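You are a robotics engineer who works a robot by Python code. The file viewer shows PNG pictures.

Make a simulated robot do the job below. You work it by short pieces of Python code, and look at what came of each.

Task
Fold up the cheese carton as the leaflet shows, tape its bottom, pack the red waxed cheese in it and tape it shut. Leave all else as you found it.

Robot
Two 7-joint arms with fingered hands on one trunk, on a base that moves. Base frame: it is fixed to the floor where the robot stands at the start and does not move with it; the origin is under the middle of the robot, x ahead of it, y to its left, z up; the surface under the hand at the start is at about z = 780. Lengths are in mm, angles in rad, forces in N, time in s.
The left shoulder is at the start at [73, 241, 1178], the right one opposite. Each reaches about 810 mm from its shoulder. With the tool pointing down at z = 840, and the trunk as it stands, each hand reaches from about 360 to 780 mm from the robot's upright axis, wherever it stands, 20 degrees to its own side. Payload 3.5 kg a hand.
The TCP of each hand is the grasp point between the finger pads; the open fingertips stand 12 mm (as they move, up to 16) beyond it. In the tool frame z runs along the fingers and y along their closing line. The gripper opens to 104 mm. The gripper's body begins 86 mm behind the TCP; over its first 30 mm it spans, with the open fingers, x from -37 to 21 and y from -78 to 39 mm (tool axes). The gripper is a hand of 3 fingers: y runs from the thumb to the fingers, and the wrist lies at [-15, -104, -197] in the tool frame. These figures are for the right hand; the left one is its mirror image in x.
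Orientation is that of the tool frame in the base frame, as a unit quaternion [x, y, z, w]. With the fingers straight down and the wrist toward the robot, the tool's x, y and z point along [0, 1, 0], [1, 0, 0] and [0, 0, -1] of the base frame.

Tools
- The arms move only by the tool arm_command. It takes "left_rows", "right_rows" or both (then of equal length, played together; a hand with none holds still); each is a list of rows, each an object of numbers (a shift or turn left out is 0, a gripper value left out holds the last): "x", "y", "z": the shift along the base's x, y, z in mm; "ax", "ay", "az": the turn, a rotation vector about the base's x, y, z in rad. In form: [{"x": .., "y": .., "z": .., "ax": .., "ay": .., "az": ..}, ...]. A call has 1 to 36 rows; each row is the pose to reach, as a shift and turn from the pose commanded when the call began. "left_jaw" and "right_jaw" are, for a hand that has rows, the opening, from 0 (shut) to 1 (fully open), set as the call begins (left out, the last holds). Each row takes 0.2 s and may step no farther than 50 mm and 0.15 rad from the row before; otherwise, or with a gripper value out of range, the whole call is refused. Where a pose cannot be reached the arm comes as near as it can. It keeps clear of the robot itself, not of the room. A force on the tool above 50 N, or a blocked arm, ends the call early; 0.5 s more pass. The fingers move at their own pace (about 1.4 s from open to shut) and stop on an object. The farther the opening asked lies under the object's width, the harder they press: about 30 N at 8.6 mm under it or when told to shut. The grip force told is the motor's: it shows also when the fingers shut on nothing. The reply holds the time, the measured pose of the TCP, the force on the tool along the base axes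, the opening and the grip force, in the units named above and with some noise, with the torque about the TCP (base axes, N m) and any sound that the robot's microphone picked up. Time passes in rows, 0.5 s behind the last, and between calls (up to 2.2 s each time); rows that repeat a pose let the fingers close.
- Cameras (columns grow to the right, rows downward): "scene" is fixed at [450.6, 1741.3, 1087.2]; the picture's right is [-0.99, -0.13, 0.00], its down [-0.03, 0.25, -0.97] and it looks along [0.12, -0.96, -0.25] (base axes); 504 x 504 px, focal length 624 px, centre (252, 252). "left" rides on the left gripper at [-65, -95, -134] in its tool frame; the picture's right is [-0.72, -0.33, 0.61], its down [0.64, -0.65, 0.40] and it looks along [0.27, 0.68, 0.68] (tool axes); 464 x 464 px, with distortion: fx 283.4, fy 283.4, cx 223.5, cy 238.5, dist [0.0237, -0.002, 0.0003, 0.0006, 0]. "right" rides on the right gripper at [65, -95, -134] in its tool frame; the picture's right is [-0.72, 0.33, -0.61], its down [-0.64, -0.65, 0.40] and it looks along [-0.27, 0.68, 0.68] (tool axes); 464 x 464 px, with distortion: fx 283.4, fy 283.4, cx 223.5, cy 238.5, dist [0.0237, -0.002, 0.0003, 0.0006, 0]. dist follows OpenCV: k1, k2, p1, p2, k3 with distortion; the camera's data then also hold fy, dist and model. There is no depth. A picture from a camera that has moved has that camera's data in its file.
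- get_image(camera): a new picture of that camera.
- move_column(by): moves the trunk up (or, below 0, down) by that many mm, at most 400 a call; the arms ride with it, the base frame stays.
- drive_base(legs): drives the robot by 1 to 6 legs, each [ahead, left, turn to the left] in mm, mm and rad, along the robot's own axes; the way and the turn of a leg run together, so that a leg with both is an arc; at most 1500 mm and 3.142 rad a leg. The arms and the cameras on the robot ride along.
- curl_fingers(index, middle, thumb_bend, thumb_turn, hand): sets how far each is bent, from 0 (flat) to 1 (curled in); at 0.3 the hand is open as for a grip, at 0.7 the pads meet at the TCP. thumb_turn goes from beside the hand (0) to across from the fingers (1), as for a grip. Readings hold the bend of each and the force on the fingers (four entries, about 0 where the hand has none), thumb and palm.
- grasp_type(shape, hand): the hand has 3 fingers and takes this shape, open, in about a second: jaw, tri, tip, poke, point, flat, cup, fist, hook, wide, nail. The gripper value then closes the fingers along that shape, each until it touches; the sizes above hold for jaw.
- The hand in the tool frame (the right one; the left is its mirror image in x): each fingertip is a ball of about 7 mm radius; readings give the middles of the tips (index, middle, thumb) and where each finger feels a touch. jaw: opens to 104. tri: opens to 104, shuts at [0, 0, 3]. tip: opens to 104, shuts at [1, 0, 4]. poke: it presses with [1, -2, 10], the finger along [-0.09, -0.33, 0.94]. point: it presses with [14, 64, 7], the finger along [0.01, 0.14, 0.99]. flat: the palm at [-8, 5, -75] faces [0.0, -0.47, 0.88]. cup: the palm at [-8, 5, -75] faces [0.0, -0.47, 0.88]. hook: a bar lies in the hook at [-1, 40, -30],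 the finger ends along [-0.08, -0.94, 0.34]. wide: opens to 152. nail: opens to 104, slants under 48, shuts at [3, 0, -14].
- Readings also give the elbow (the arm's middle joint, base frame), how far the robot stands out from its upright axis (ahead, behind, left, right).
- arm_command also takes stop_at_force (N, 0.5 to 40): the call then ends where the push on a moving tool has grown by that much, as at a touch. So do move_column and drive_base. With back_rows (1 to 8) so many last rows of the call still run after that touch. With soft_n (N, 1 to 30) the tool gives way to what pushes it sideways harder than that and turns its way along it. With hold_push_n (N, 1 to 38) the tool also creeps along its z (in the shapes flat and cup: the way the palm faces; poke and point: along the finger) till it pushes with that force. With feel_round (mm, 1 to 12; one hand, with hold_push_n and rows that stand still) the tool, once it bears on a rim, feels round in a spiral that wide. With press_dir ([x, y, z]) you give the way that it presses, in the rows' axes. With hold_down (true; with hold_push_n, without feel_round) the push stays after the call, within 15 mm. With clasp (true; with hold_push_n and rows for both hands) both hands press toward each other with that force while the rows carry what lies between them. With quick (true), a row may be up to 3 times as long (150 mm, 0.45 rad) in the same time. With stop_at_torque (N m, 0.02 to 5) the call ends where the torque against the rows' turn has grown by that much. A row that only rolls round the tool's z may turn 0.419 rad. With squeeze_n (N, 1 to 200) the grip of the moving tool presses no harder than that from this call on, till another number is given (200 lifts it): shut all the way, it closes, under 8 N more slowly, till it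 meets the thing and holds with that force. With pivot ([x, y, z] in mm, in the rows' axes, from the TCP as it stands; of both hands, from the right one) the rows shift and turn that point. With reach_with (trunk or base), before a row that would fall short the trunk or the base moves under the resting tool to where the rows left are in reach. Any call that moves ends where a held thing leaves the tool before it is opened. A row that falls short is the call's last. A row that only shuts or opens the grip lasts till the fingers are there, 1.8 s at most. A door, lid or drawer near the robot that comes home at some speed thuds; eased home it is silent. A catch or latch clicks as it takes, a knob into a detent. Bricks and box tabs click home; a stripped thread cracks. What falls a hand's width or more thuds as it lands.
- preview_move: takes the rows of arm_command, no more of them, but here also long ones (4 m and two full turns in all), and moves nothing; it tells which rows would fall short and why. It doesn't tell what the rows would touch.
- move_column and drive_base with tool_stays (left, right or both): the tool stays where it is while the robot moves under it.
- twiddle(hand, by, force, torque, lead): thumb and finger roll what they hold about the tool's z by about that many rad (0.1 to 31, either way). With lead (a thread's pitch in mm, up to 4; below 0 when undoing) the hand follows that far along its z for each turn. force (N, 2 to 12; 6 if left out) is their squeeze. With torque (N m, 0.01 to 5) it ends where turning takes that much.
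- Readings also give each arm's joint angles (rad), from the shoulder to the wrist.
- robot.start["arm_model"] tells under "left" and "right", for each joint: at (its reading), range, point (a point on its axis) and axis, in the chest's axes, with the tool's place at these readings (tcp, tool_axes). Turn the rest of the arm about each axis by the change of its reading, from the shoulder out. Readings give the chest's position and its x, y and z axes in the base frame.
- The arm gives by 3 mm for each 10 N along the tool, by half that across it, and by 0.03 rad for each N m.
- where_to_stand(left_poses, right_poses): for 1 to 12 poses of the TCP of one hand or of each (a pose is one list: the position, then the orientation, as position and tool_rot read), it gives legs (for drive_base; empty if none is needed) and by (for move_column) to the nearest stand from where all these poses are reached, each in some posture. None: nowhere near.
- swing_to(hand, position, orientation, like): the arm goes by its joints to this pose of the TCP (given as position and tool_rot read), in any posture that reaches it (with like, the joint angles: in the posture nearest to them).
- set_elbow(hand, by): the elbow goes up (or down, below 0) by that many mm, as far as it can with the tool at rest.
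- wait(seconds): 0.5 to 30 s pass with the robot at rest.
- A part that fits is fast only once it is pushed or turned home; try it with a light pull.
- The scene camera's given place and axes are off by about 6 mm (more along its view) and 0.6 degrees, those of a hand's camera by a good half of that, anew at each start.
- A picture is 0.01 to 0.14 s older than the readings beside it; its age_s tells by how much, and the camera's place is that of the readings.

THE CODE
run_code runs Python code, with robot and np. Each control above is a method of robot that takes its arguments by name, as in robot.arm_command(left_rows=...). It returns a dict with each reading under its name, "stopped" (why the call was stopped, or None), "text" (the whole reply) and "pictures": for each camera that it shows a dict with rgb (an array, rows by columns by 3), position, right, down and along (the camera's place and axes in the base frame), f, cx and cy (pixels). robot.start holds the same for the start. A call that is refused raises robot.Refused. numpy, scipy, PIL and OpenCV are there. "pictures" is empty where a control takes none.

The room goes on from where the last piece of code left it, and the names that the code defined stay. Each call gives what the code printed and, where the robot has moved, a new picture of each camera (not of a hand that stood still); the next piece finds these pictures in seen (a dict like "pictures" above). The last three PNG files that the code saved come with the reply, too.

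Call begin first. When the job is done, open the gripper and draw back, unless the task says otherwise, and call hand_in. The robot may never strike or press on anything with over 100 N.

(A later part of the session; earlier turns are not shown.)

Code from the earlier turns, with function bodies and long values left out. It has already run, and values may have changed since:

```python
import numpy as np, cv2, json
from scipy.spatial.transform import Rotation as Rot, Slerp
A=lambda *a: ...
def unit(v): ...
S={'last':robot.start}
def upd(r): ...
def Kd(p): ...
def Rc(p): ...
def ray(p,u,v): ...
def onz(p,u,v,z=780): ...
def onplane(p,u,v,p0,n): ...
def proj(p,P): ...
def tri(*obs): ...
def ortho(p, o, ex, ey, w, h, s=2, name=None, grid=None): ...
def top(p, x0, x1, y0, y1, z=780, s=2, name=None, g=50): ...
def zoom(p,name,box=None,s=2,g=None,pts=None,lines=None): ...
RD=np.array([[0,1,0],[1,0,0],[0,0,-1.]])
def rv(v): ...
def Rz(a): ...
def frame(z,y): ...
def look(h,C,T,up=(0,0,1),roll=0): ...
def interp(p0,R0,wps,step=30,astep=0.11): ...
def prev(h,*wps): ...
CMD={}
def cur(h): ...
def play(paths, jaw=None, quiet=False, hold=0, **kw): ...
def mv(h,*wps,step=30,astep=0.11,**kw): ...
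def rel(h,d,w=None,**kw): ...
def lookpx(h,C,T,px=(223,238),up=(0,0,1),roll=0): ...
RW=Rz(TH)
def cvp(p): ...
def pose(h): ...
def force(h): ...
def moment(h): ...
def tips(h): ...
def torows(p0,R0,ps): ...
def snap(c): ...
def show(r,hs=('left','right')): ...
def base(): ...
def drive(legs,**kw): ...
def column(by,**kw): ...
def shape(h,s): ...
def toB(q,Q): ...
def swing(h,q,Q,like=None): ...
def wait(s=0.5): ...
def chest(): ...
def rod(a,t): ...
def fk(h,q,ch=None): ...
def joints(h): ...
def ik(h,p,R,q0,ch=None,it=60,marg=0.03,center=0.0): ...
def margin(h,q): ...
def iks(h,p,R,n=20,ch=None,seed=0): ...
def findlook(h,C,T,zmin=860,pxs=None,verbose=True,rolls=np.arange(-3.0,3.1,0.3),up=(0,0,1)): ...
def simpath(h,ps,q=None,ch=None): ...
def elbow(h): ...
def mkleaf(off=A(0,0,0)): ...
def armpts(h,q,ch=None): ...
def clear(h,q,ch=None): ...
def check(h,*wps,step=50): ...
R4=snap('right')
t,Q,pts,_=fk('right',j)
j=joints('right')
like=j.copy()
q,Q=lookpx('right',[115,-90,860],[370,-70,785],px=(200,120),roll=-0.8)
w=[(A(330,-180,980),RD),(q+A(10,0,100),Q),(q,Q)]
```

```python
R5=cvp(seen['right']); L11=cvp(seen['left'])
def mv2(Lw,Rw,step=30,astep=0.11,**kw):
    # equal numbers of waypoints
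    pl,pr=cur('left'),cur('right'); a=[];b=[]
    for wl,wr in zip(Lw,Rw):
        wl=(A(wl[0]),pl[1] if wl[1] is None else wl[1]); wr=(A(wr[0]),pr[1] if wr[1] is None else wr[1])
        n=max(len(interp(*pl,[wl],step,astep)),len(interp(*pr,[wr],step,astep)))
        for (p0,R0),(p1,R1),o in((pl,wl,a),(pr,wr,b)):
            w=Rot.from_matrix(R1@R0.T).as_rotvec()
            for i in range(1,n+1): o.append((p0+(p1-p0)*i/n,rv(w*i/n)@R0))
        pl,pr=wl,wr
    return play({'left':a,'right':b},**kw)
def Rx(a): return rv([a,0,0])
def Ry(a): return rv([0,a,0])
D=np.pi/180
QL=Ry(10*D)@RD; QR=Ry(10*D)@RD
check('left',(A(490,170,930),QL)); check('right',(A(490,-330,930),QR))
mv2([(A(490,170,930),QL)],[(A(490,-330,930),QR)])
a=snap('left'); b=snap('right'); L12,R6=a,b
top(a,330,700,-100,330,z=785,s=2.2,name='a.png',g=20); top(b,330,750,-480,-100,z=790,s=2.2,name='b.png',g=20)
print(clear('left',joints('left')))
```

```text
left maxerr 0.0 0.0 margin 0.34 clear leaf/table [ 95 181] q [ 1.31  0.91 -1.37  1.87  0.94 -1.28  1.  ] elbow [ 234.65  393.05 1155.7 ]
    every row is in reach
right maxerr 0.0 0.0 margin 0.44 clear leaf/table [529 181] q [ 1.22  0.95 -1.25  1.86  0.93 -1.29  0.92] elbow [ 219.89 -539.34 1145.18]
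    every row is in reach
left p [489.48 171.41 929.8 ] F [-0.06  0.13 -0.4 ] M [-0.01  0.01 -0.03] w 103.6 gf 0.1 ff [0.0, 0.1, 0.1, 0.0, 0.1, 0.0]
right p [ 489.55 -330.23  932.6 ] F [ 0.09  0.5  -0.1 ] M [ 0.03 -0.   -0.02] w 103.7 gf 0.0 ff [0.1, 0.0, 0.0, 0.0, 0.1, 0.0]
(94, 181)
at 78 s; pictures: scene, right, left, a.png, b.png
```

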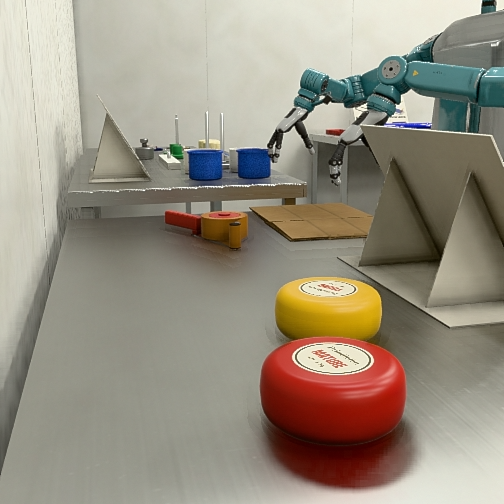

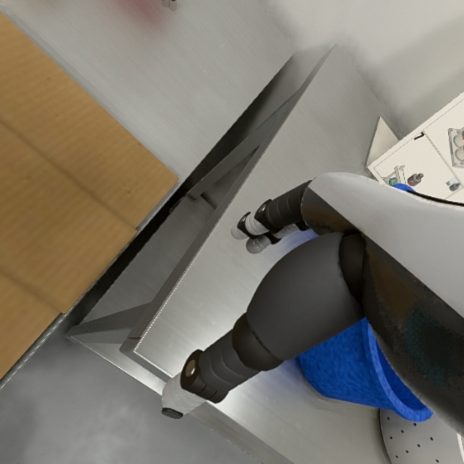

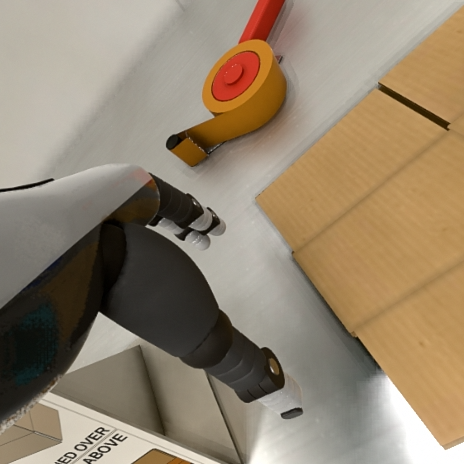

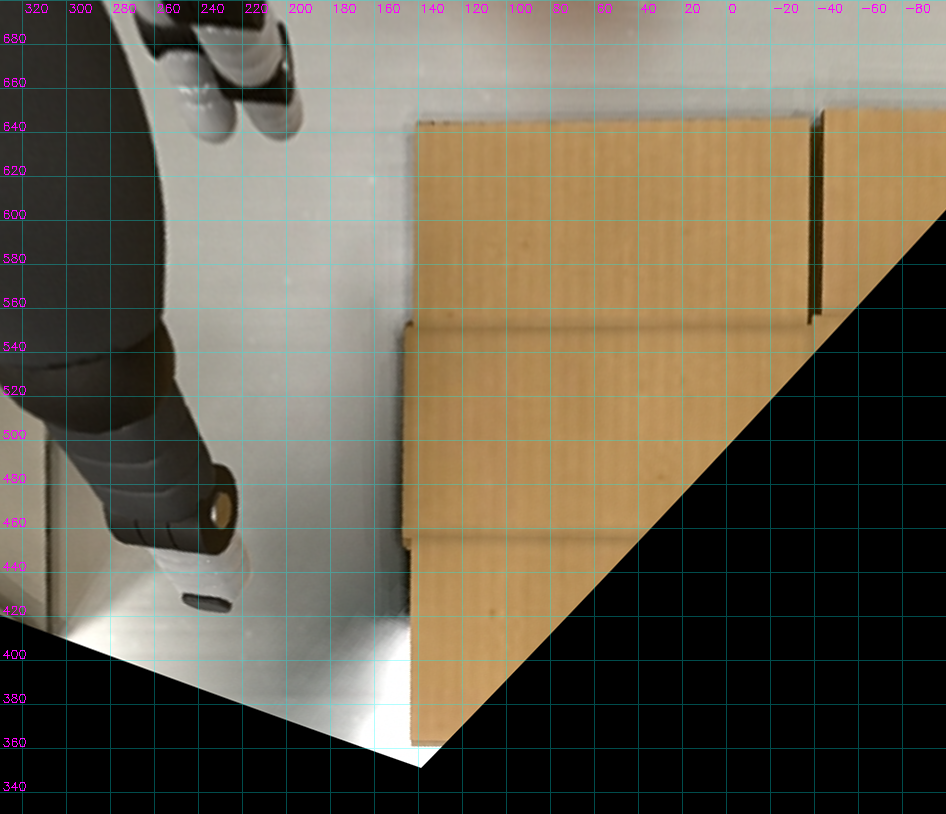

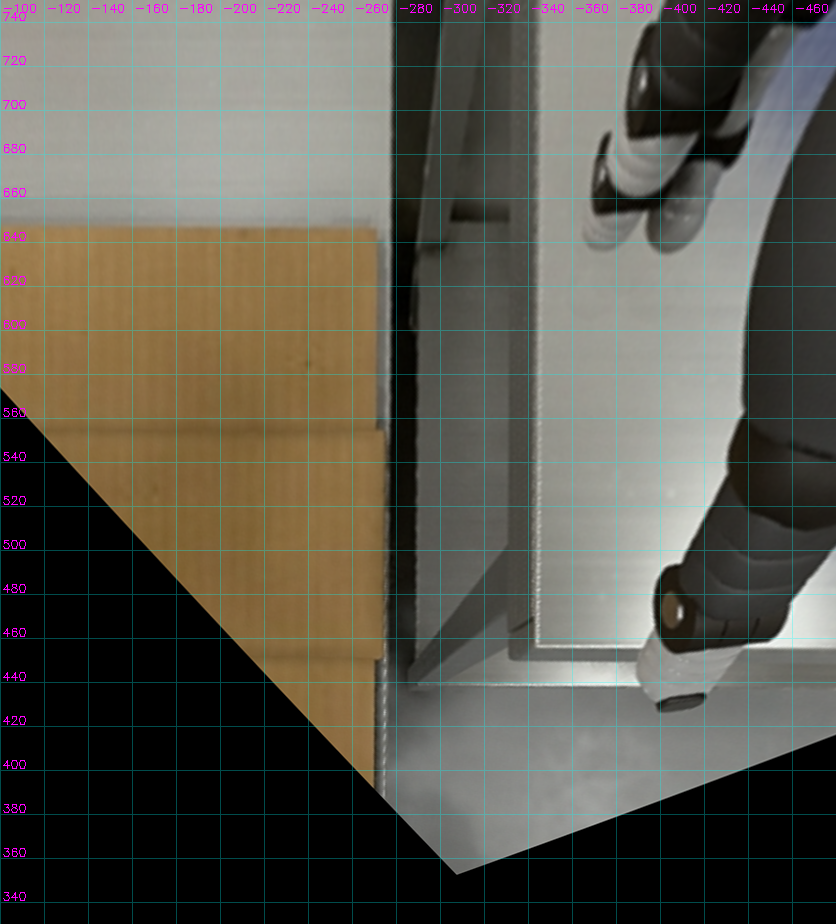

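```python
print('neigh corner',tri((R5,99,452),(R6,135,351)), tri((R4,203,293),(R6,135,351)))
print('neigh far corner',tri((R5,254,160),(R6,335,46)))
print('carton far right',tri((R5,133,291),(R6,178,178)))
mv('left',(A(503,175,830),RD),jaw=0.55,hold=3)
print(S['last']['left_fingertips'])
r=rel('left',[0,0,-45],step=5,stop_at_force=3)
print(tips('left'))
```

```text
neigh corner (array([ 450.14, -330.12,  849.22]), [1.7, 1.7]) (array([ 448.81, -325.6 ,  853.85]), [1.9, 1.9])
neigh far corner (array([1125.44, -329.11,  853.1 ]), [3.2, 3.2])
carton far right (array([ 650.08, -271.1 ,  785.74]), [1.2, 1.2])
left p [503.19 175.18 829.1 ] F [-0.04  0.45  0.7 ] M [-0.01  0.    0.01] w 56.3 gf 0.0 ff [0.0, 0.0, 0.1, 0.0, 0.0, 0.0]
   left_mean force : [0.29, -0.06, -0.27]
   right_mean force : [-0.06, 0.14, 0.2]
[[-5.7, 35.0, 3.0], [11.0, 34.8, 3.2], [-0.7, -36.3, 3.4]]
STOPPED: stopped in row 9 (left hand): the force on the tool changed by as much as was asked; the commanded pose now lies on the row's line, as far along as the tool got
left p [503.67 175.32 790.9 ] F [-0.22 -0.02  0.3 ] M [-0.   -0.01 -0.02] w 57.3 gf 0.1 ff [0.3, 0.2, 0.0, 0.0, 0.3, 0.0]
   stopped in row 9 (left hand) : the force on the tool changed by as much as was asked; the commanded pose now lies on the row's line, as far along as the tool got
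[[540.11 169.42 786.76]
 [539.22 187.11 787.02]
 [466.28 175.44 788.02]]
at 82 s; pictures: scene, left
```

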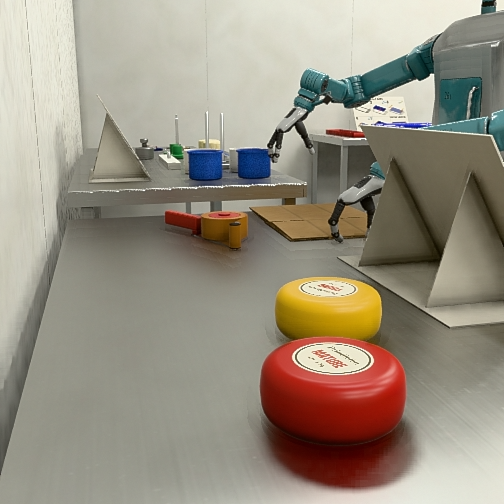

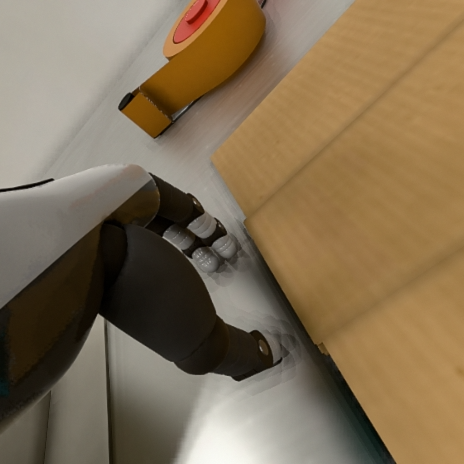

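```python
def curl(h,**kw):
    r=upd(robot.curl_fingers(hand=h,**kw)); show(r,[h]); print(S['last'][h+'_bend'],S['last'][h+'_fingertips']); return r
rel('left',[0,0,30],quiet=True,jaw=0.5,hold=3); print(S['last']['left_bend'])
curl('left',middle=0.0)
mv('right',(A(503,-298,900),RD),jaw=0.45,hold=3,quiet=True)
curl('right',middle=0.0)
def place2(h,mid,tilt,pitch=0):
    # index and thumb tips on a line along x, centred at mid; tilt about x
    t=A(S['last'][h+'_fingertips']); a,b=t[0],t[2]; d=unit(a-b)
    z=A(0,0,1); z=unit(z-np.dot(z,d)*d); F=np.array([np.cross(d,z),d,z]).T
    R=Rx(tilt)@RD@F.T; return A(mid)-R@((a+b)/2),R
ql,Ql=place2('left',[503,163,788],-30*D); qr,Qr=place2('right',[503,-290,789],8*D)
print(ql,Ql[:,2],qr,Qr[:,2])
check('left',(ql+A(0,0,20),Ql),(ql,Ql)); check('right',(qr,Qr))
```

```text
[0.5, 0.5, 0.51, 1.0]
left p [502.69 175.81 821.3 ] F [ 0.96  0.81 -0.2 ] M [-0.   -0.01  0.  ] w 52.5 gf 0.1 ff [0.0, 0.1, 0.1, 0.0, 0.0, 0.0]
   left_mean force : [0.13, -0.12, 0.02]
   right_mean force : [-0.08, 0.29, 0.29]
[0.5, 0.09, 0.47, 1.0] [[-6.0, 32.7, 3.1], [11.1, 94.2, -9.9], [0.7, -33.0, 3.5]]
  note right: off by [-1.61  1.69  3.3 ] mm, 0.003 rad
right p [ 501.43 -296.22  903.4 ] F [-0.71  0.38 -0.3 ] M [ 0.   -0.02  0.02] w 46.8 gf 0.1 ff [0.0, 0.0, 0.0, 0.1, 0.0, 0.0]
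   left_mean force : [-0.32, 0.14, 0.13]
   right_mean force : [0.15, 0.21, -0.14]
[0.52, 0.09, 0.47, 1.0] [[5.9, 30.4, 3.9], [-11.0, 93.0, -10.4], [0.1, -31.1, 2.7]]
[502.9  166.95 789.53] [-0.01 -0.5  -0.87] [ 503.   -293.45  791.85] [ 0.02  0.14 -0.99]
left maxerr 0.0 0.0 margin 0.79 clear leaf/table [28 31] q [ 0.68  0.89 -1.02  1.54  0.94 -0.51  0.88] elbow [ 165.81  390.3  1056.39]
    every row is in reach
right maxerr 0.0 0.0 margin 0.65 clear leaf/table [523  43] q [ 0.74  0.79 -1.09  1.69  0.4  -0.94  1.15] elbow [ 187.29 -504.38 1046.16]
    every row is in reach
at 87 s; pictures: scene, right, left
```

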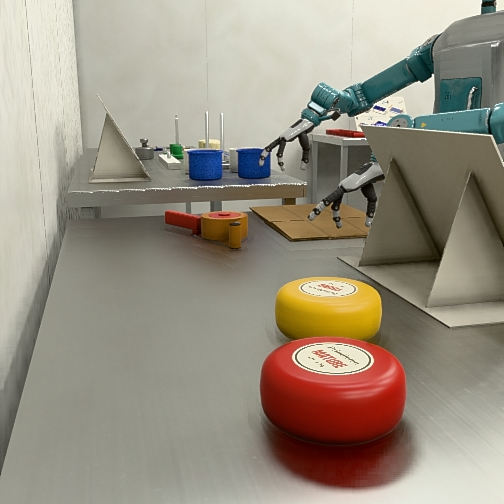

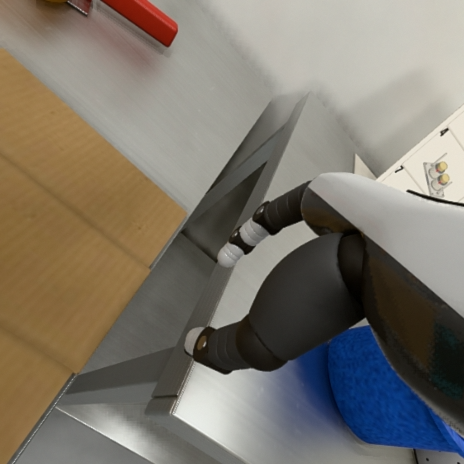

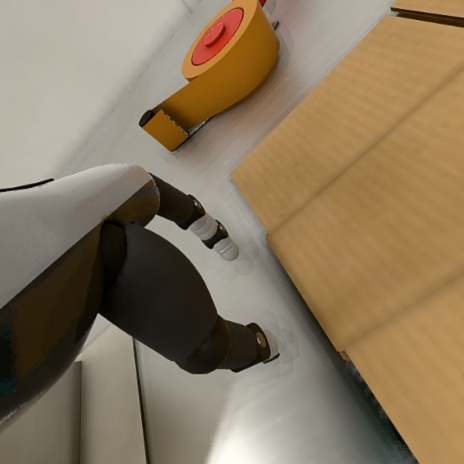

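```python
def sync(*hs):
    for h in hs or ('left','right'): CMD.pop(h,None)
sync()
ql,Ql=place2('left',[503,163,788],-28*D); qr,Qr=place2('right',[503,-291,789],0)
mv2([(ql+A(0,0,20),Ql)],[(qr+A(0,0,60),Qr)],quiet=True); sync()
mv2([(ql,Ql)],[(qr,Qr)],step=8,stop_at_force=3)
print(tips('left'),tips('right'),clear('left',joints('left')))
r=rel('right',[0,26,0],step=2,stop_at_force=2.5); show(r,['left']); print(tips('right'))
```

```text
left p [502.76 167.19 791.9 ] F [ 0.4  -0.91  0.4 ] M [ 0.   -0.02 -0.01] w 52.2 gf 0.4 ff [0.9, 0.0, 0.0, 0.1, 0.0, 0.1]
right p [ 504.65 -293.18  791.6 ] F [-0.31 -1.06 -0.1 ] M [-0.02 -0.01 -0.03] w 46.4 gf 0.0 ff [0.1, 0.0, 0.0, 0.0, 0.0, 0.1]
   left_touch : [[-1.4, 35.3, 12.4], None, None]
[[535.92 163.57 790.5 ]
 [606.97 196.28 798.53]
 [469.89 163.03 789.96]] [[ 535.55 -290.29  788.25]
 [ 609.02 -313.18  813.83]
 [ 473.76 -290.03  788.35]] (32, 33)
STOPPED: stopped in row 10 (right hand): the force on the tool changed by as much as was asked; the commanded pose now lies on the row's line, as far along as the tool got
right p [ 504.87 -278.03  792.3 ] F [-0.47 -1.75  0.2 ] M [-0.04 -0.02  0.09] w 47.1 gf 0.8 ff [0.0, 0.0, 0.1, 0.0, 1.4, 0.1]
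   left_touch : [[-1.9, 35.6, 12.2], None, None]
   right_touch : [None, None, [2.0, -36.4, 11.1]]
   stopped in row 10 (right hand) : the force on the tool changed by as much as was asked; the commanded pose now lies on the row's line, as far along as the tool got
STOPPED: stopped in row 10 (right hand): the force on the tool changed by as much as was asked; the commanded pose now lies on the row's line, as far along as the tool got
left p [502.35 167.25 791.9 ] F [-0.82  0.1   0.3 ] M [ 0.03 -0.02  0.  ] w 52.5 gf 0.6 ff [0.6, 0.0, 0.1, 0.0, 0.0, 0.0]
   left_touch : [[-1.9, 35.6, 12.2], None, None]
   right_touch : [None, None, [2.0, -36.4, 11.1]]
   stopped in row 10 (right hand) : the force on the tool changed by as much as was asked; the commanded pose now lies on the row's line, as far along as the tool got
[[ 535.76 -275.05  788.95]
 [ 609.3  -297.73  814.53]
 [ 473.7  -276.94  788.65]]
at 94 s; pictures: scene, right, left
```

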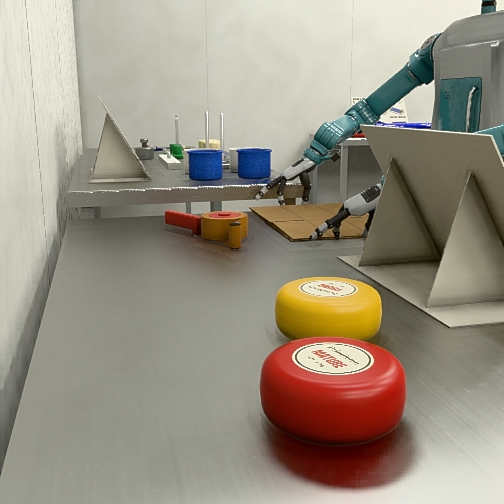

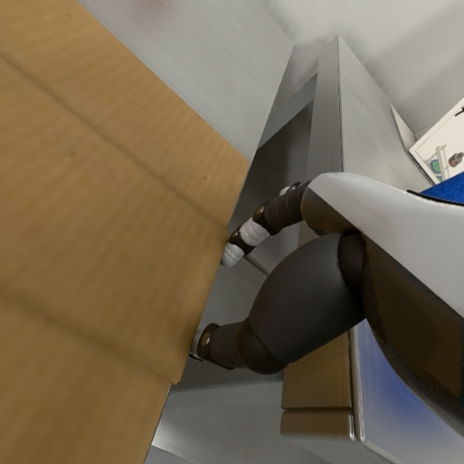

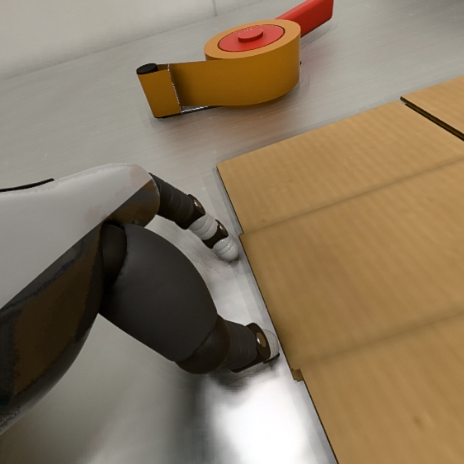

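```python
def touch(h):
    p,R=pose(h); t=S['last'].get(h+'_touch'); 
    return None if t is None else [None if x is None else p+R@A(x) for x in t]
def upd(r):
    if 'left_position' in r or 'right_position' in r:
        d={k:v for k,v in S['last'].items() if k in robot.start}; d.update(r); S['last']=d
    return r
def show(r,hs=('left','right')):
    if r.get('stopped'): print('STOPPED:',r['stopped'][:90])
    L=S['last']
    for h in hs:
        F=RW.T@A(L[h+'_mean force']) if h+'_mean force' in L else force(h)
        print(h,'p',pose(h)[0],'F',F,'M',moment(h),'w',L[h+'_gripper_width'],'gf',L[h+'_gripper_force'],'ff',L[h+'_finger forces'], 'touch' if touch(h) else '',touch(h) or '')
    for k in r:
        if k not in robot.start and k!='pictures' and not any(s in k for s in('joints allow','_touch','mean force','stopped in')): print('  ',k,':',r[k])
rel('right',[0,-1,3],quiet=True)
r=rel('right',[0,16,0],step=2,stop_at_force=2.5); show(r,['left']); print(tips('right'))
```

```text
STOPPED: stopped in row 7 (right hand): the force on the tool changed by as much as was asked; the 
right p [ 505.78 -270.76  794.  ] F [ 0.08 -0.89  0.3 ] M [0.   0.   0.02] w 47.1 gf 1.0 ff [0.5, 0.1, 0.1, 0.1, 0.8, 0.1] touch [array([ 537.89, -262.46,  791.87]), None, array([ 474.2 , -262.21,  791.6 ])]
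STOPPED: stopped in row 7 (right hand): the force on the tool changed by as much as was asked; the 
left p [500.83 167.2  791.9 ] F [0.9  1.47 0.3 ] M [-0.01 -0.04 -0.04] w 52.7 gf 1.3 ff [0.4, 0.0, 0.0, 0.0, 1.4, 0.0] touch [array([537.08, 157.17, 783.51]), None, array([463.24, 156.25, 785.39])]
[[ 536.67 -267.86  790.63]
 [ 610.17 -290.79  816.09]
 [ 475.11 -269.43  790.69]]
at 97 s; pictures: scene, right
```

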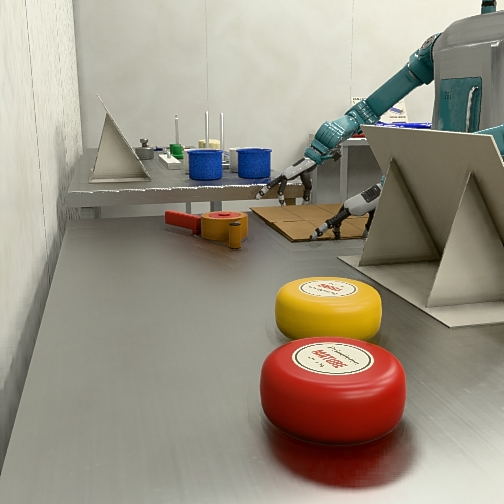

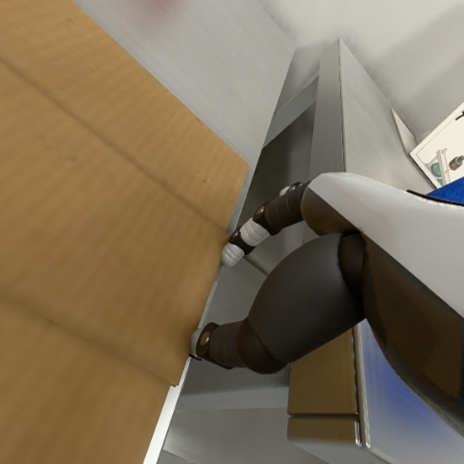

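```python
p0,Q0=cur('right'); c0=A(505,-262.3,791.8); piv=A(505,-87.3,782); WS=175.
def arc(al,extra=2.0,tilt=0):
    c=piv+A(0,-WS*np.cos(al)+extra,WS*np.sin(al)); R=Rx(tilt)
    return c+R@(p0-c0), R@Q0
play({'right':[arc(3.2*D,2.0)]},hold=2); show({},['left'])
r=play({'right':[arc(a*D,2.5,min(a-3.2,10)*D) for a in np.arange(4,20.1,1.0)]},hold=2); show({},['left'])
zoom(snap('scene'),'a.png',(230,130,400,260),6)
```

```text
right p [ 505.91 -270.7   794.3 ] F [-0.37 -2.79  0.03] M [ 0.01 -0.04 -0.01] w 47.1 gf 0.7 ff [1.5, 0.0, 0.0, 0.0, 1.3, 0.0] touch [array([ 537.79, -261.68,  792.08]), None, array([ 474.05, -261.93,  791.85])]
left p [500.86 167.29 792.  ] F [-0.03  1.62  0.54] M [ 0.   -0.04 -0.06] w 52.8 gf 1.7 ff [0.6, 0.0, 0.1, 0.0, 1.9, 0.1] touch [array([537.41, 157.25, 783.5 ]), None, array([463.7 , 156.63, 784.43])]
STOPPED: stopped in row 13 (right hand): the held thing left the tool; the commanded pose is now th
right p [ 506.46 -265.44  823.9 ] F [ 0.31 -1.41 -0.2 ] M [ 0.   -0.02  0.05] w 47.1 gf 0.4 ff [0.0, 0.1, 0.0, 0.0, 1.7, 0.0] touch [None, None, array([ 471.13, -258.31,  812.04])]
left p [503.09 169.96 792.9 ] F [ 0.3   2.14 -0.2 ] M [ 0.02 -0.01 -0.01] w 52.8 gf 0.5 ff [1.0, 0.1, 0.0, 0.0, 1.4, 0.0] touch [array([538.27, 160.27, 785.86]), None, array([465.63, 159.96, 786.64])]
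at 100 s; pictures: scene, right, a.png
```

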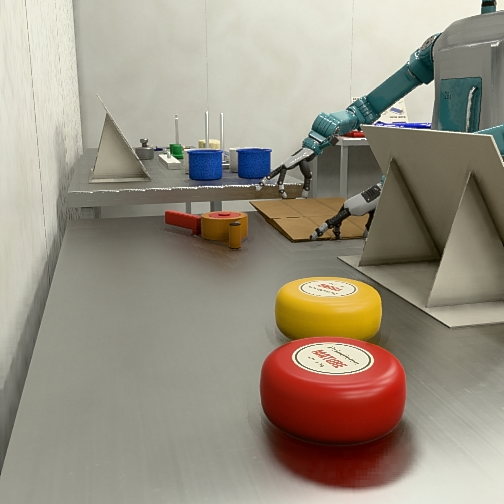

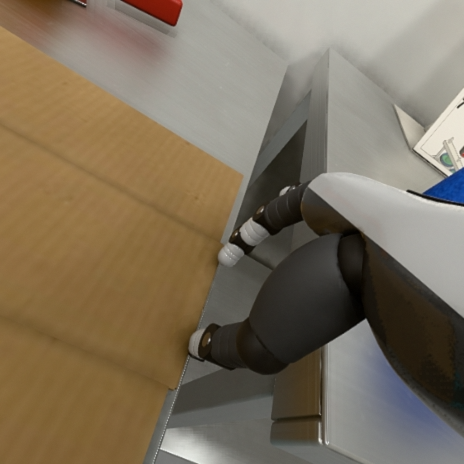

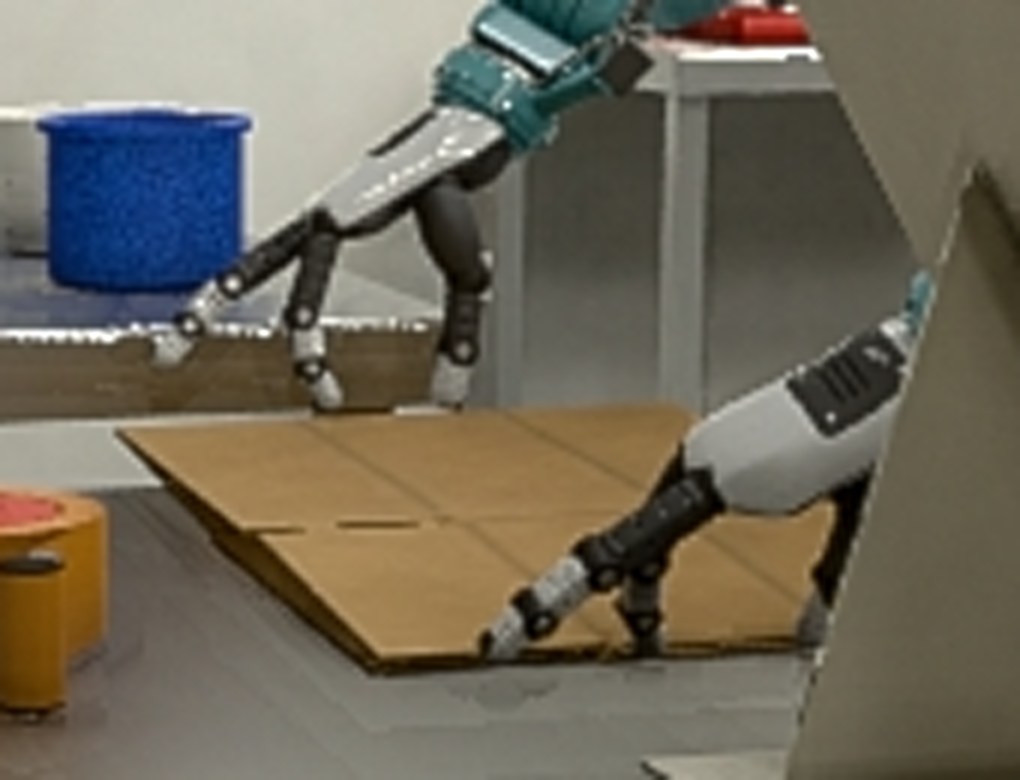

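```python
p,Q=cur('right')
mv('right',(p+A(0,-6,-3),Q),(p+A(0,-12,-15),Q),step=3,hold=2)
zoom(snap('scene'),'a.png',(230,130,400,260),6)
qr,Qr=place2('right',[504,-274,791.5],12*D); sync()
mv2([(pose('left')[0]+A(0,0,-1.5),None)],[(qr,Qr)],step=5,hold=2); print(tips('left'),tips('right'))
```

```text
STOPPED: stopped in row 3 (left hand): the held thing left the tool; the commanded pose is now the 
right p [ 505.02 -266.92  822.2 ] F [0.07 0.19 0.  ] M [-0.01 -0.01 -0.05] w 47.1 gf 0.0 ff [0.0, 0.0, 0.0, 0.0, 0.0, 0.0]  
left p [503.31 169.98 792.4 ] F [0.21 0.77 1.28] M [ 0.03 -0.08  0.01] w 52.6 gf 1.0 ff [1.2, 0.0, 0.0, 0.0, 0.2, 0.0] touch [array([540.01, 165.66, 780.98]), None, None]
right p [ 504.06 -277.92  794.6 ] F [ 0.19 -0.39  0.08] M [-0.01  0.    0.01] w 47.1 gf 0.0 ff [0.0, 0.0, 0.0, 0.1, 0.0, 0.1]  
[[536.47 166.36 791.  ]
 [607.52 199.07 799.03]
 [469.59 165.39 790.91]] [[ 534.92 -274.13  791.92]
 [ 608.63 -301.08  812.36]
 [ 473.64 -274.46  791.85]]
at 103 s; pictures: scene, right, a.png
```

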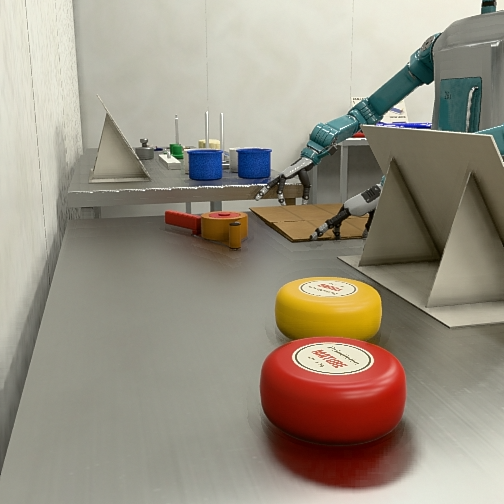

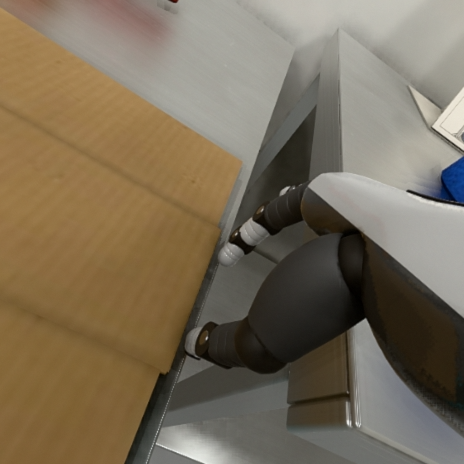

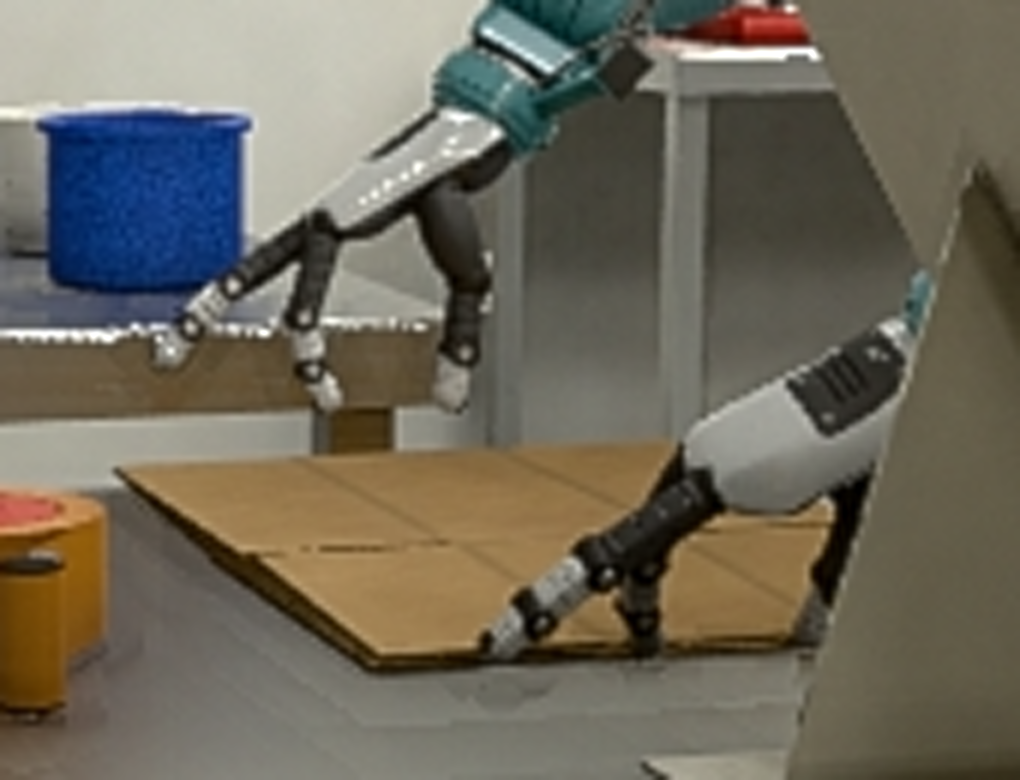

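```python
r=rel('right',[0,14,0],step=2,stop_at_force=2.5); show(r,['left'])
sync(); r=rel('right',[0,5,0],step=1.5,hold=2); show(r,['left'])
```

```text
STOPPED: stopped in row 6 (right hand): the force on the tool changed by as much as was asked; the 
right p [ 504.36 -269.99  794.3 ] F [ 0.25 -1.28  0.4 ] M [ 0.03 -0.01  0.02] w 47.1 gf 0.6 ff [0.2, 0.0, 0.0, 0.0, 0.6, 0.0] touch [None, None, array([ 473.02, -260.11,  790.73])]
STOPPED: stopped in row 6 (right hand): the force on the tool changed by as much as was asked; the 
left p [503.38 170.17 791.4 ] F [0.22 1.95 0.4 ] M [ 0.05 -0.02  0.01] w 52.6 gf 1.0 ff [1.2, 0.1, 0.1, 0.1, 0.9, 0.1] touch [array([538.9 , 162.92, 780.96]), None, array([466.34, 158.6 , 783.98])]
right p [ 503.74 -267.17  794.5 ] F [-0.33 -4.38  0.9 ] M [ 0.01  0.03 -0.01] w 46.8 gf 1.8 ff [2.2, 0.0, 0.0, 0.1, 1.9, 0.0] touch [array([ 534.32, -258.35,  791.77]), None, array([ 471.95, -259.22,  790.66])]
left p [502.79 170.29 790.5 ] F [-0.3   3.82  0.53] M [ 0.05 -0.04  0.04] w 52.6 gf 2.3 ff [2.7, 0.0, 0.0, 0.1, 1.6, 0.0] touch [array([538.52, 161.38, 781.32]), None, array([465.1 , 159.51, 784.1 ])]
at 106 s; pictures: scene, right
```

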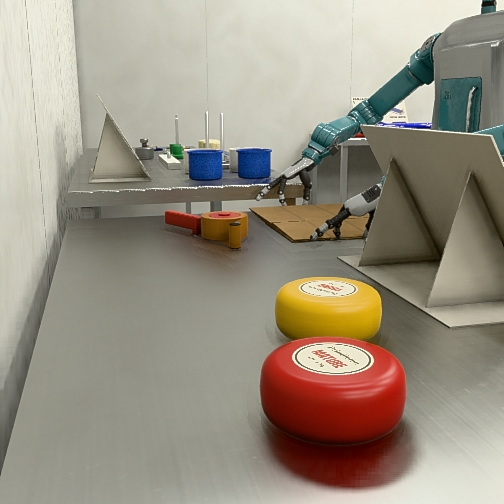

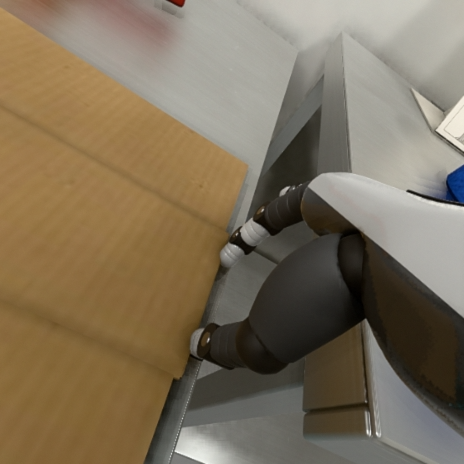

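```python
r=rel('right',[0,4,0],step=1.5,hold=2); print(S['last'].get('right_touch'))
for i in range(3):
    r=rel('right',[0,1.2,6],step=2,hold=2); show(r,['left']); print(S['last'].get('right_touch'))
    if r['stopped']: break
zoom(snap('scene'),'a.png',(230,130,400,260),6)
```

```text
right p [ 504.   -264.59  793.6 ] F [-0.06 -5.9   0.27] M [ 0.    0.03 -0.02] w 46.8 gf 3.5 ff [3.6, 0.1, 0.0, 0.1, 2.9, 0.0] touch [array([ 534.77, -257.02,  790.61]), None, array([ 472.53, -256.5 ,  789.03])]
[[9.7, 29.9, 5.0], None, [4.0, -32.1, 5.5]]
right p [ 503.9  -263.48  799.4 ] F [ 0.2  -6.81 -0.16] M [-0.08  0.02 -0.06] w 46.8 gf 3.1 ff [3.8, 0.0, 0.1, 0.0, 2.7, 0.1] touch [array([ 534.9 , -255.55,  795.56]), None, array([ 472.39, -256.84,  794.44])]
left p [502.46 171.93 791.8 ] F [-0.52  6.28  1.3 ] M [ 0.04 -0.06  0.  ] w 52.6 gf 4.0 ff [4.7, 0.0, 0.1, 0.0, 3.0, 0.0] touch [array([537.64, 162.64, 784.57]), None, array([465.15, 162.48, 784.93])]
[[9.9, 30.1, 5.9], None, [2.5, -32.0, 5.6]]
right p [ 503.74 -262.23  806.  ] F [ 0.05 -7.95 -0.36] M [ 0.01 -0.01 -0.06] w 47.3 gf 3.7 ff [4.8, 0.0, 0.1, 0.1, 3.1, 0.0] touch [array([ 535.94, -254.42,  800.78]), None, array([ 472.05, -255.37,  801.74])]
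left p [502.47 172.24 791.8 ] F [0.11 6.48 1.66] M [ 0.03 -0.06  0.02] w 52.6 gf 3.9 ff [5.0, 0.1, 0.1, 0.1, 3.3, 0.0] touch [array([537.97, 163.66, 784.48]), None, array([464.96, 162.94, 785.46])]
[[9.7, 31.3, 7.2], None, [2.8, -32.2, 5.0]]
  note right: off by [ 0.12 -4.6  -0.1 ] mm, 0.010 rad
right p [ 504.48 -261.99  812.2 ] F [ 0.16 -8.14 -0.32] M [-0.04 -0.   -0.08] w 47.3 gf 3.5 ff [4.6, 0.0, 0.0, 0.0, 2.9, 0.1] touch [array([ 536.26, -254.46,  807.18]), None, array([ 472.94, -254.61,  807.38])]
left p [502.42 172.37 791.9 ] F [-0.23  7.34  1.26] M [ 0.03 -0.03  0.02] w 52.6 gf 4.3 ff [5.3, 0.0, 0.1, 0.1, 3.1, 0.0] touch [array([537.92, 162.71, 784.47]), None, array([464.76, 163.46, 785.46])]
[[9.4, 30.9, 7.0], None, [3.2, -32.1, 5.6]]
at 111 s; pictures: scene, right, a.png
```

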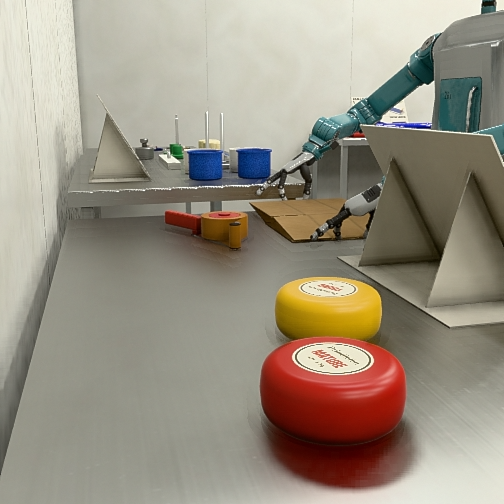

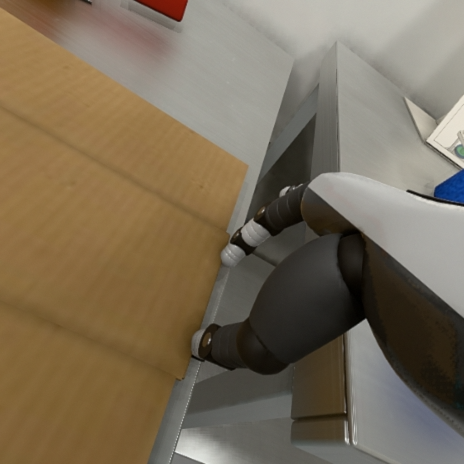

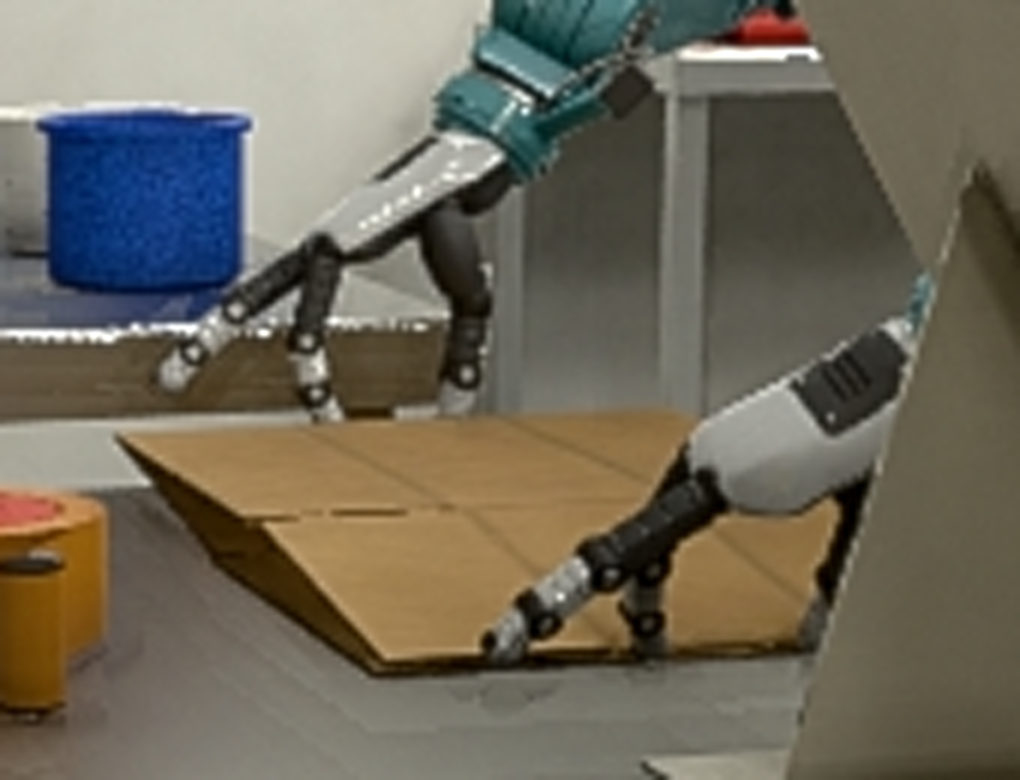

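```python
p0,Q0=cur('right'); a0=8.3*D
def arc(al,extra=0,tilt=0):
    return p0+A(0,WS*(np.cos(a0)-np.cos(al))+extra,WS*(np.sin(al)-np.sin(a0))), Rx(tilt)@Q0
r=play({'right':[arc(a*D) for a in np.arange(10,35.1,2.5)]},hold=1); show({},['left']); print(S['last'].get('right_touch'))
zoom(snap('scene'),'a.png',(230,110,400,260),6)
```

```text
note right: off by [-0.06 -4.61  2.59] mm, 0.012 rad
right p [ 504.3  -232.18  890.  ] F [-0.16 -7.56  4.2 ] M [-0.03 -0.01 -0.12] w 47.3 gf 4.4 ff [5.2, 0.0, 0.0, 0.0, 3.4, 0.0] touch [array([ 539.03, -225.78,  882.64]), None, array([ 471.21, -226.46,  883.94])]
left p [503.14 174.77 790.9 ] F [0.03 7.5  1.7 ] M [0.07 0.02 0.06] w 52.6 gf 5.0 ff [5.2, 0.1, 0.1, 0.0, 4.9, 0.0] touch [array([539.16, 166.62, 784.29]), None, array([466.21, 167.53, 784.01])]
[[8.2, 33.9, 9.2], None, [1.1, -33.5, 6.4]]
at 114 s; pictures: scene, right, a.png
```

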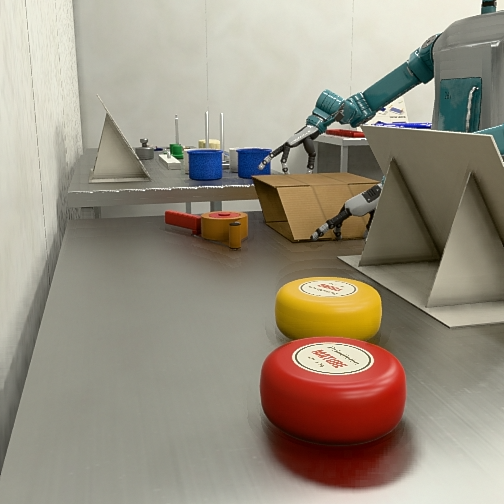

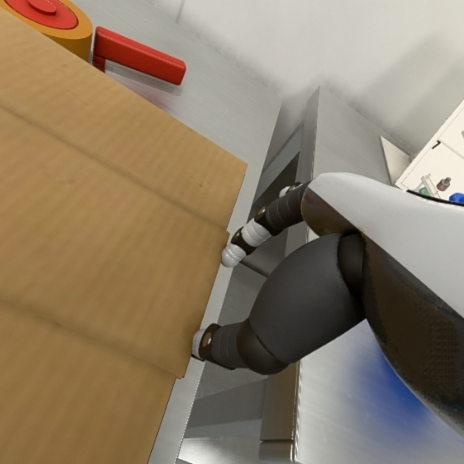

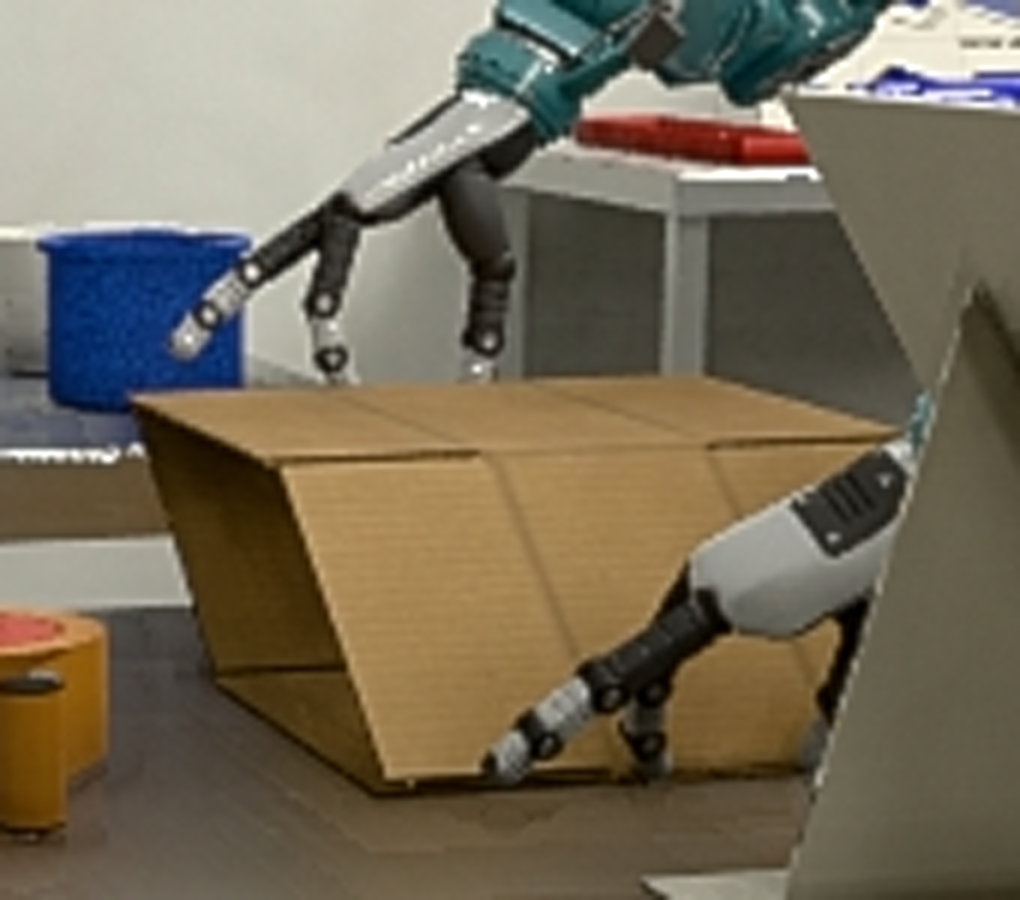

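```python
def arcr(al,dr=0):
    p,Q=arc(al); return p+dr*A(0,-np.cos(al),np.sin(al)),Q
r=play({'right':[arcr(35*D,3),arcr(34*D,6)]},hold=2); show({},['left'])
for a in (30,25,20,15):
    r=play({'right':[arcr((a+2.5)*D,7),arcr(a*D,7)]},hold=2)
    if r['stopped'] or not touch('right'): break
zoom(snap('scene'),'a.png',(230,110,400,260),6)
```

```text
right p [ 503.41 -237.2   890.2 ] F [ 0.03 -3.95  0.73] M [-0.06  0.02 -0.09] w 47.2 gf 2.1 ff [2.6, 0.0, 0.0, 0.1, 1.9, 0.0] touch [array([ 538.17, -229.6 ,  882.43]), None, array([ 471.37, -229.53,  882.37])]
left p [502.81 172.54 791.  ] F [-0.08  4.78  1.19] M [ 0.01 -0.03  0.  ] w 52.6 gf 2.7 ff [3.1, 0.1, 0.1, 0.0, 2.9, 0.1] touch [array([537.49, 164.45, 784.5 ]), None, array([466.24, 165.31, 783.74])]
right p [ 504.11 -242.84  879.2 ] F [ 0.16 -3.41  0.33] M [-0.02  0.05 -0.06] w 47.1 gf 2.3 ff [2.3, 0.0, 0.0, 0.1, 1.6, 0.0] touch [array([ 537.86, -235.34,  872.42]), None, array([ 471.82, -235.72,  872.68])]
right p [ 506.   -250.66  864.4 ] F [-0.04 -2.84  0.34] M [-0.02  0.04 -0.01] w 46.8 gf 1.0 ff [1.9, 0.0, 0.1, 0.1, 1.5, 0.0] touch [array([ 538.62, -242.32,  858.49]), None, array([ 475.21, -242.55,  859.33])]
right p [ 503.22 -256.13  850.1 ] F [ 0.46 -3.94  0.48] M [-0.04  0.03 -0.02] w 46.8 gf 1.7 ff [2.1, 0.1, 0.0, 0.0, 1.7, 0.0] touch [array([ 536.66, -247.49,  844.15]), None, array([ 471.64, -249.  ,  845.44])]
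right p [ 503.99 -261.04  834.9 ] F [ 0.26 -3.36  0.55] M [-0.01  0.05 -0.02] w 46.8 gf 2.2 ff [1.9, 0.0, 0.0, 0.0, 1.9, 0.0] touch [array([ 536.15, -253.18,  829.8 ]), None, array([ 472.41, -252.75,  830.07])]
at 118 s; pictures: scene, right, left, a.png
```

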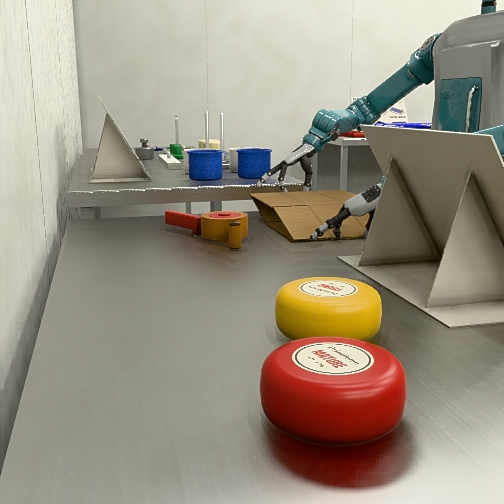

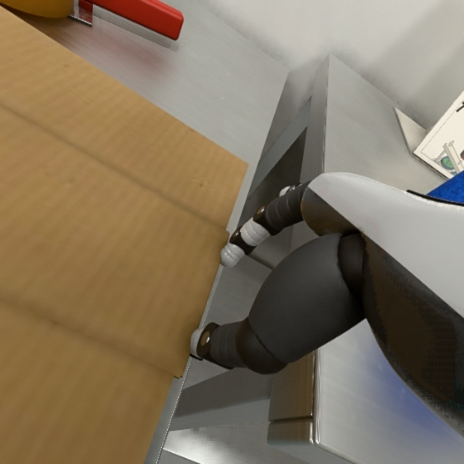

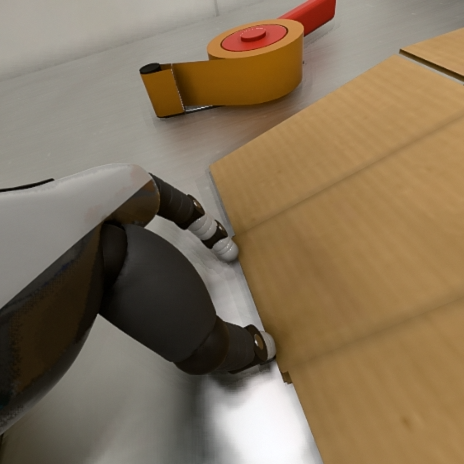

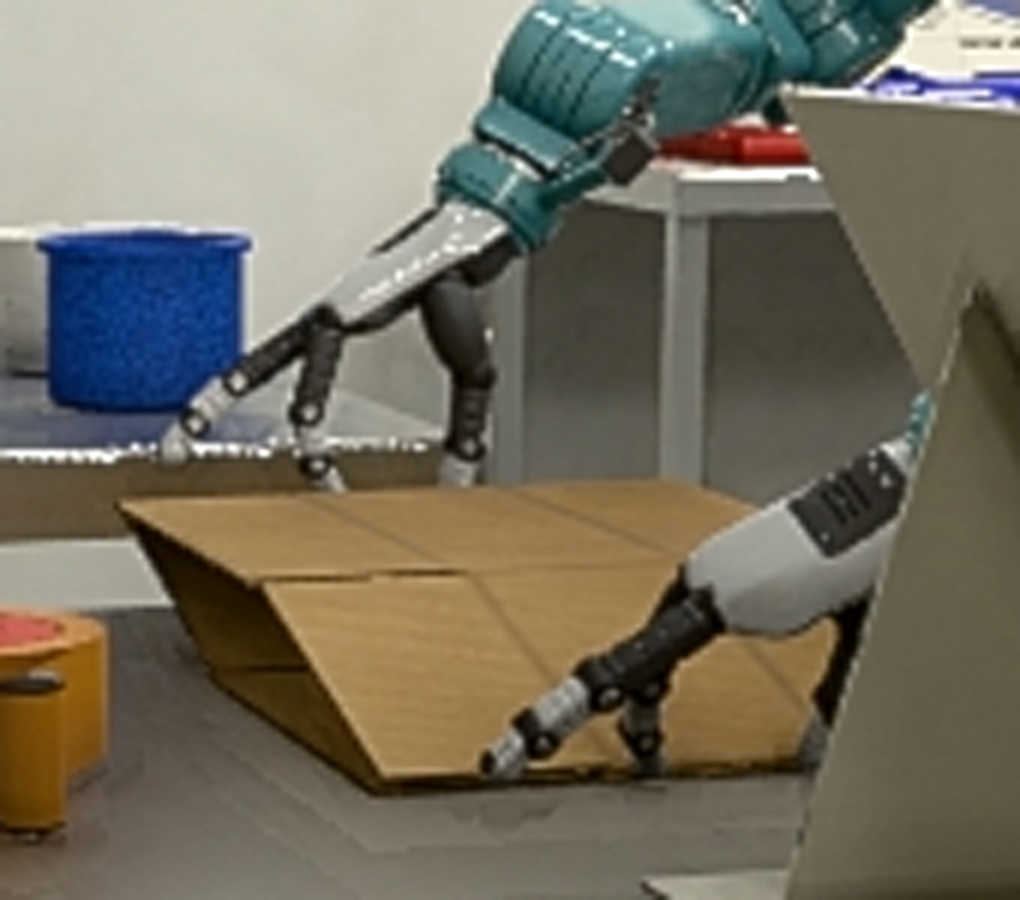

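```python
r=rel('right',[0,-6,-3],step=1.5,hold=1)
r=rel('right',[0,-8,0],step=2,hold=2)
zoom(snap('scene'),'a.png',(230,110,400,260),6)
b=snap('right'); zoom(b,'b.png',(60,60,330,420),3,g=20)
print(onplane(b,247,163,[647,0,0],[1,0,0]))
```

```text
STOPPED: stopped in row 6 (right hand): the held thing left the tool; the commanded pose is now the
right p [ 503.97 -265.22  831.1 ] F [-0.55 -0.86 -0.8 ] M [-0.01 -0.01  0.04] w 46.9 gf 0.7 ff [0.3, 0.0, 0.0, 0.1, 0.6, 0.0] touch [None, None, array([ 472.94, -255.4 ,  827.11])]
right p [ 504.66 -272.79  832.2 ] F [ 0.02 -0.3  -0.48] M [ 0.01 -0.    0.04] w 46.9 gf 0.0 ff [0.0, 0.0, 0.1, 0.0, 0.0, 0.0]  
[ 647.   -262.86  831.53]
at 121 s; pictures: scene, right, a.png, b.png
```

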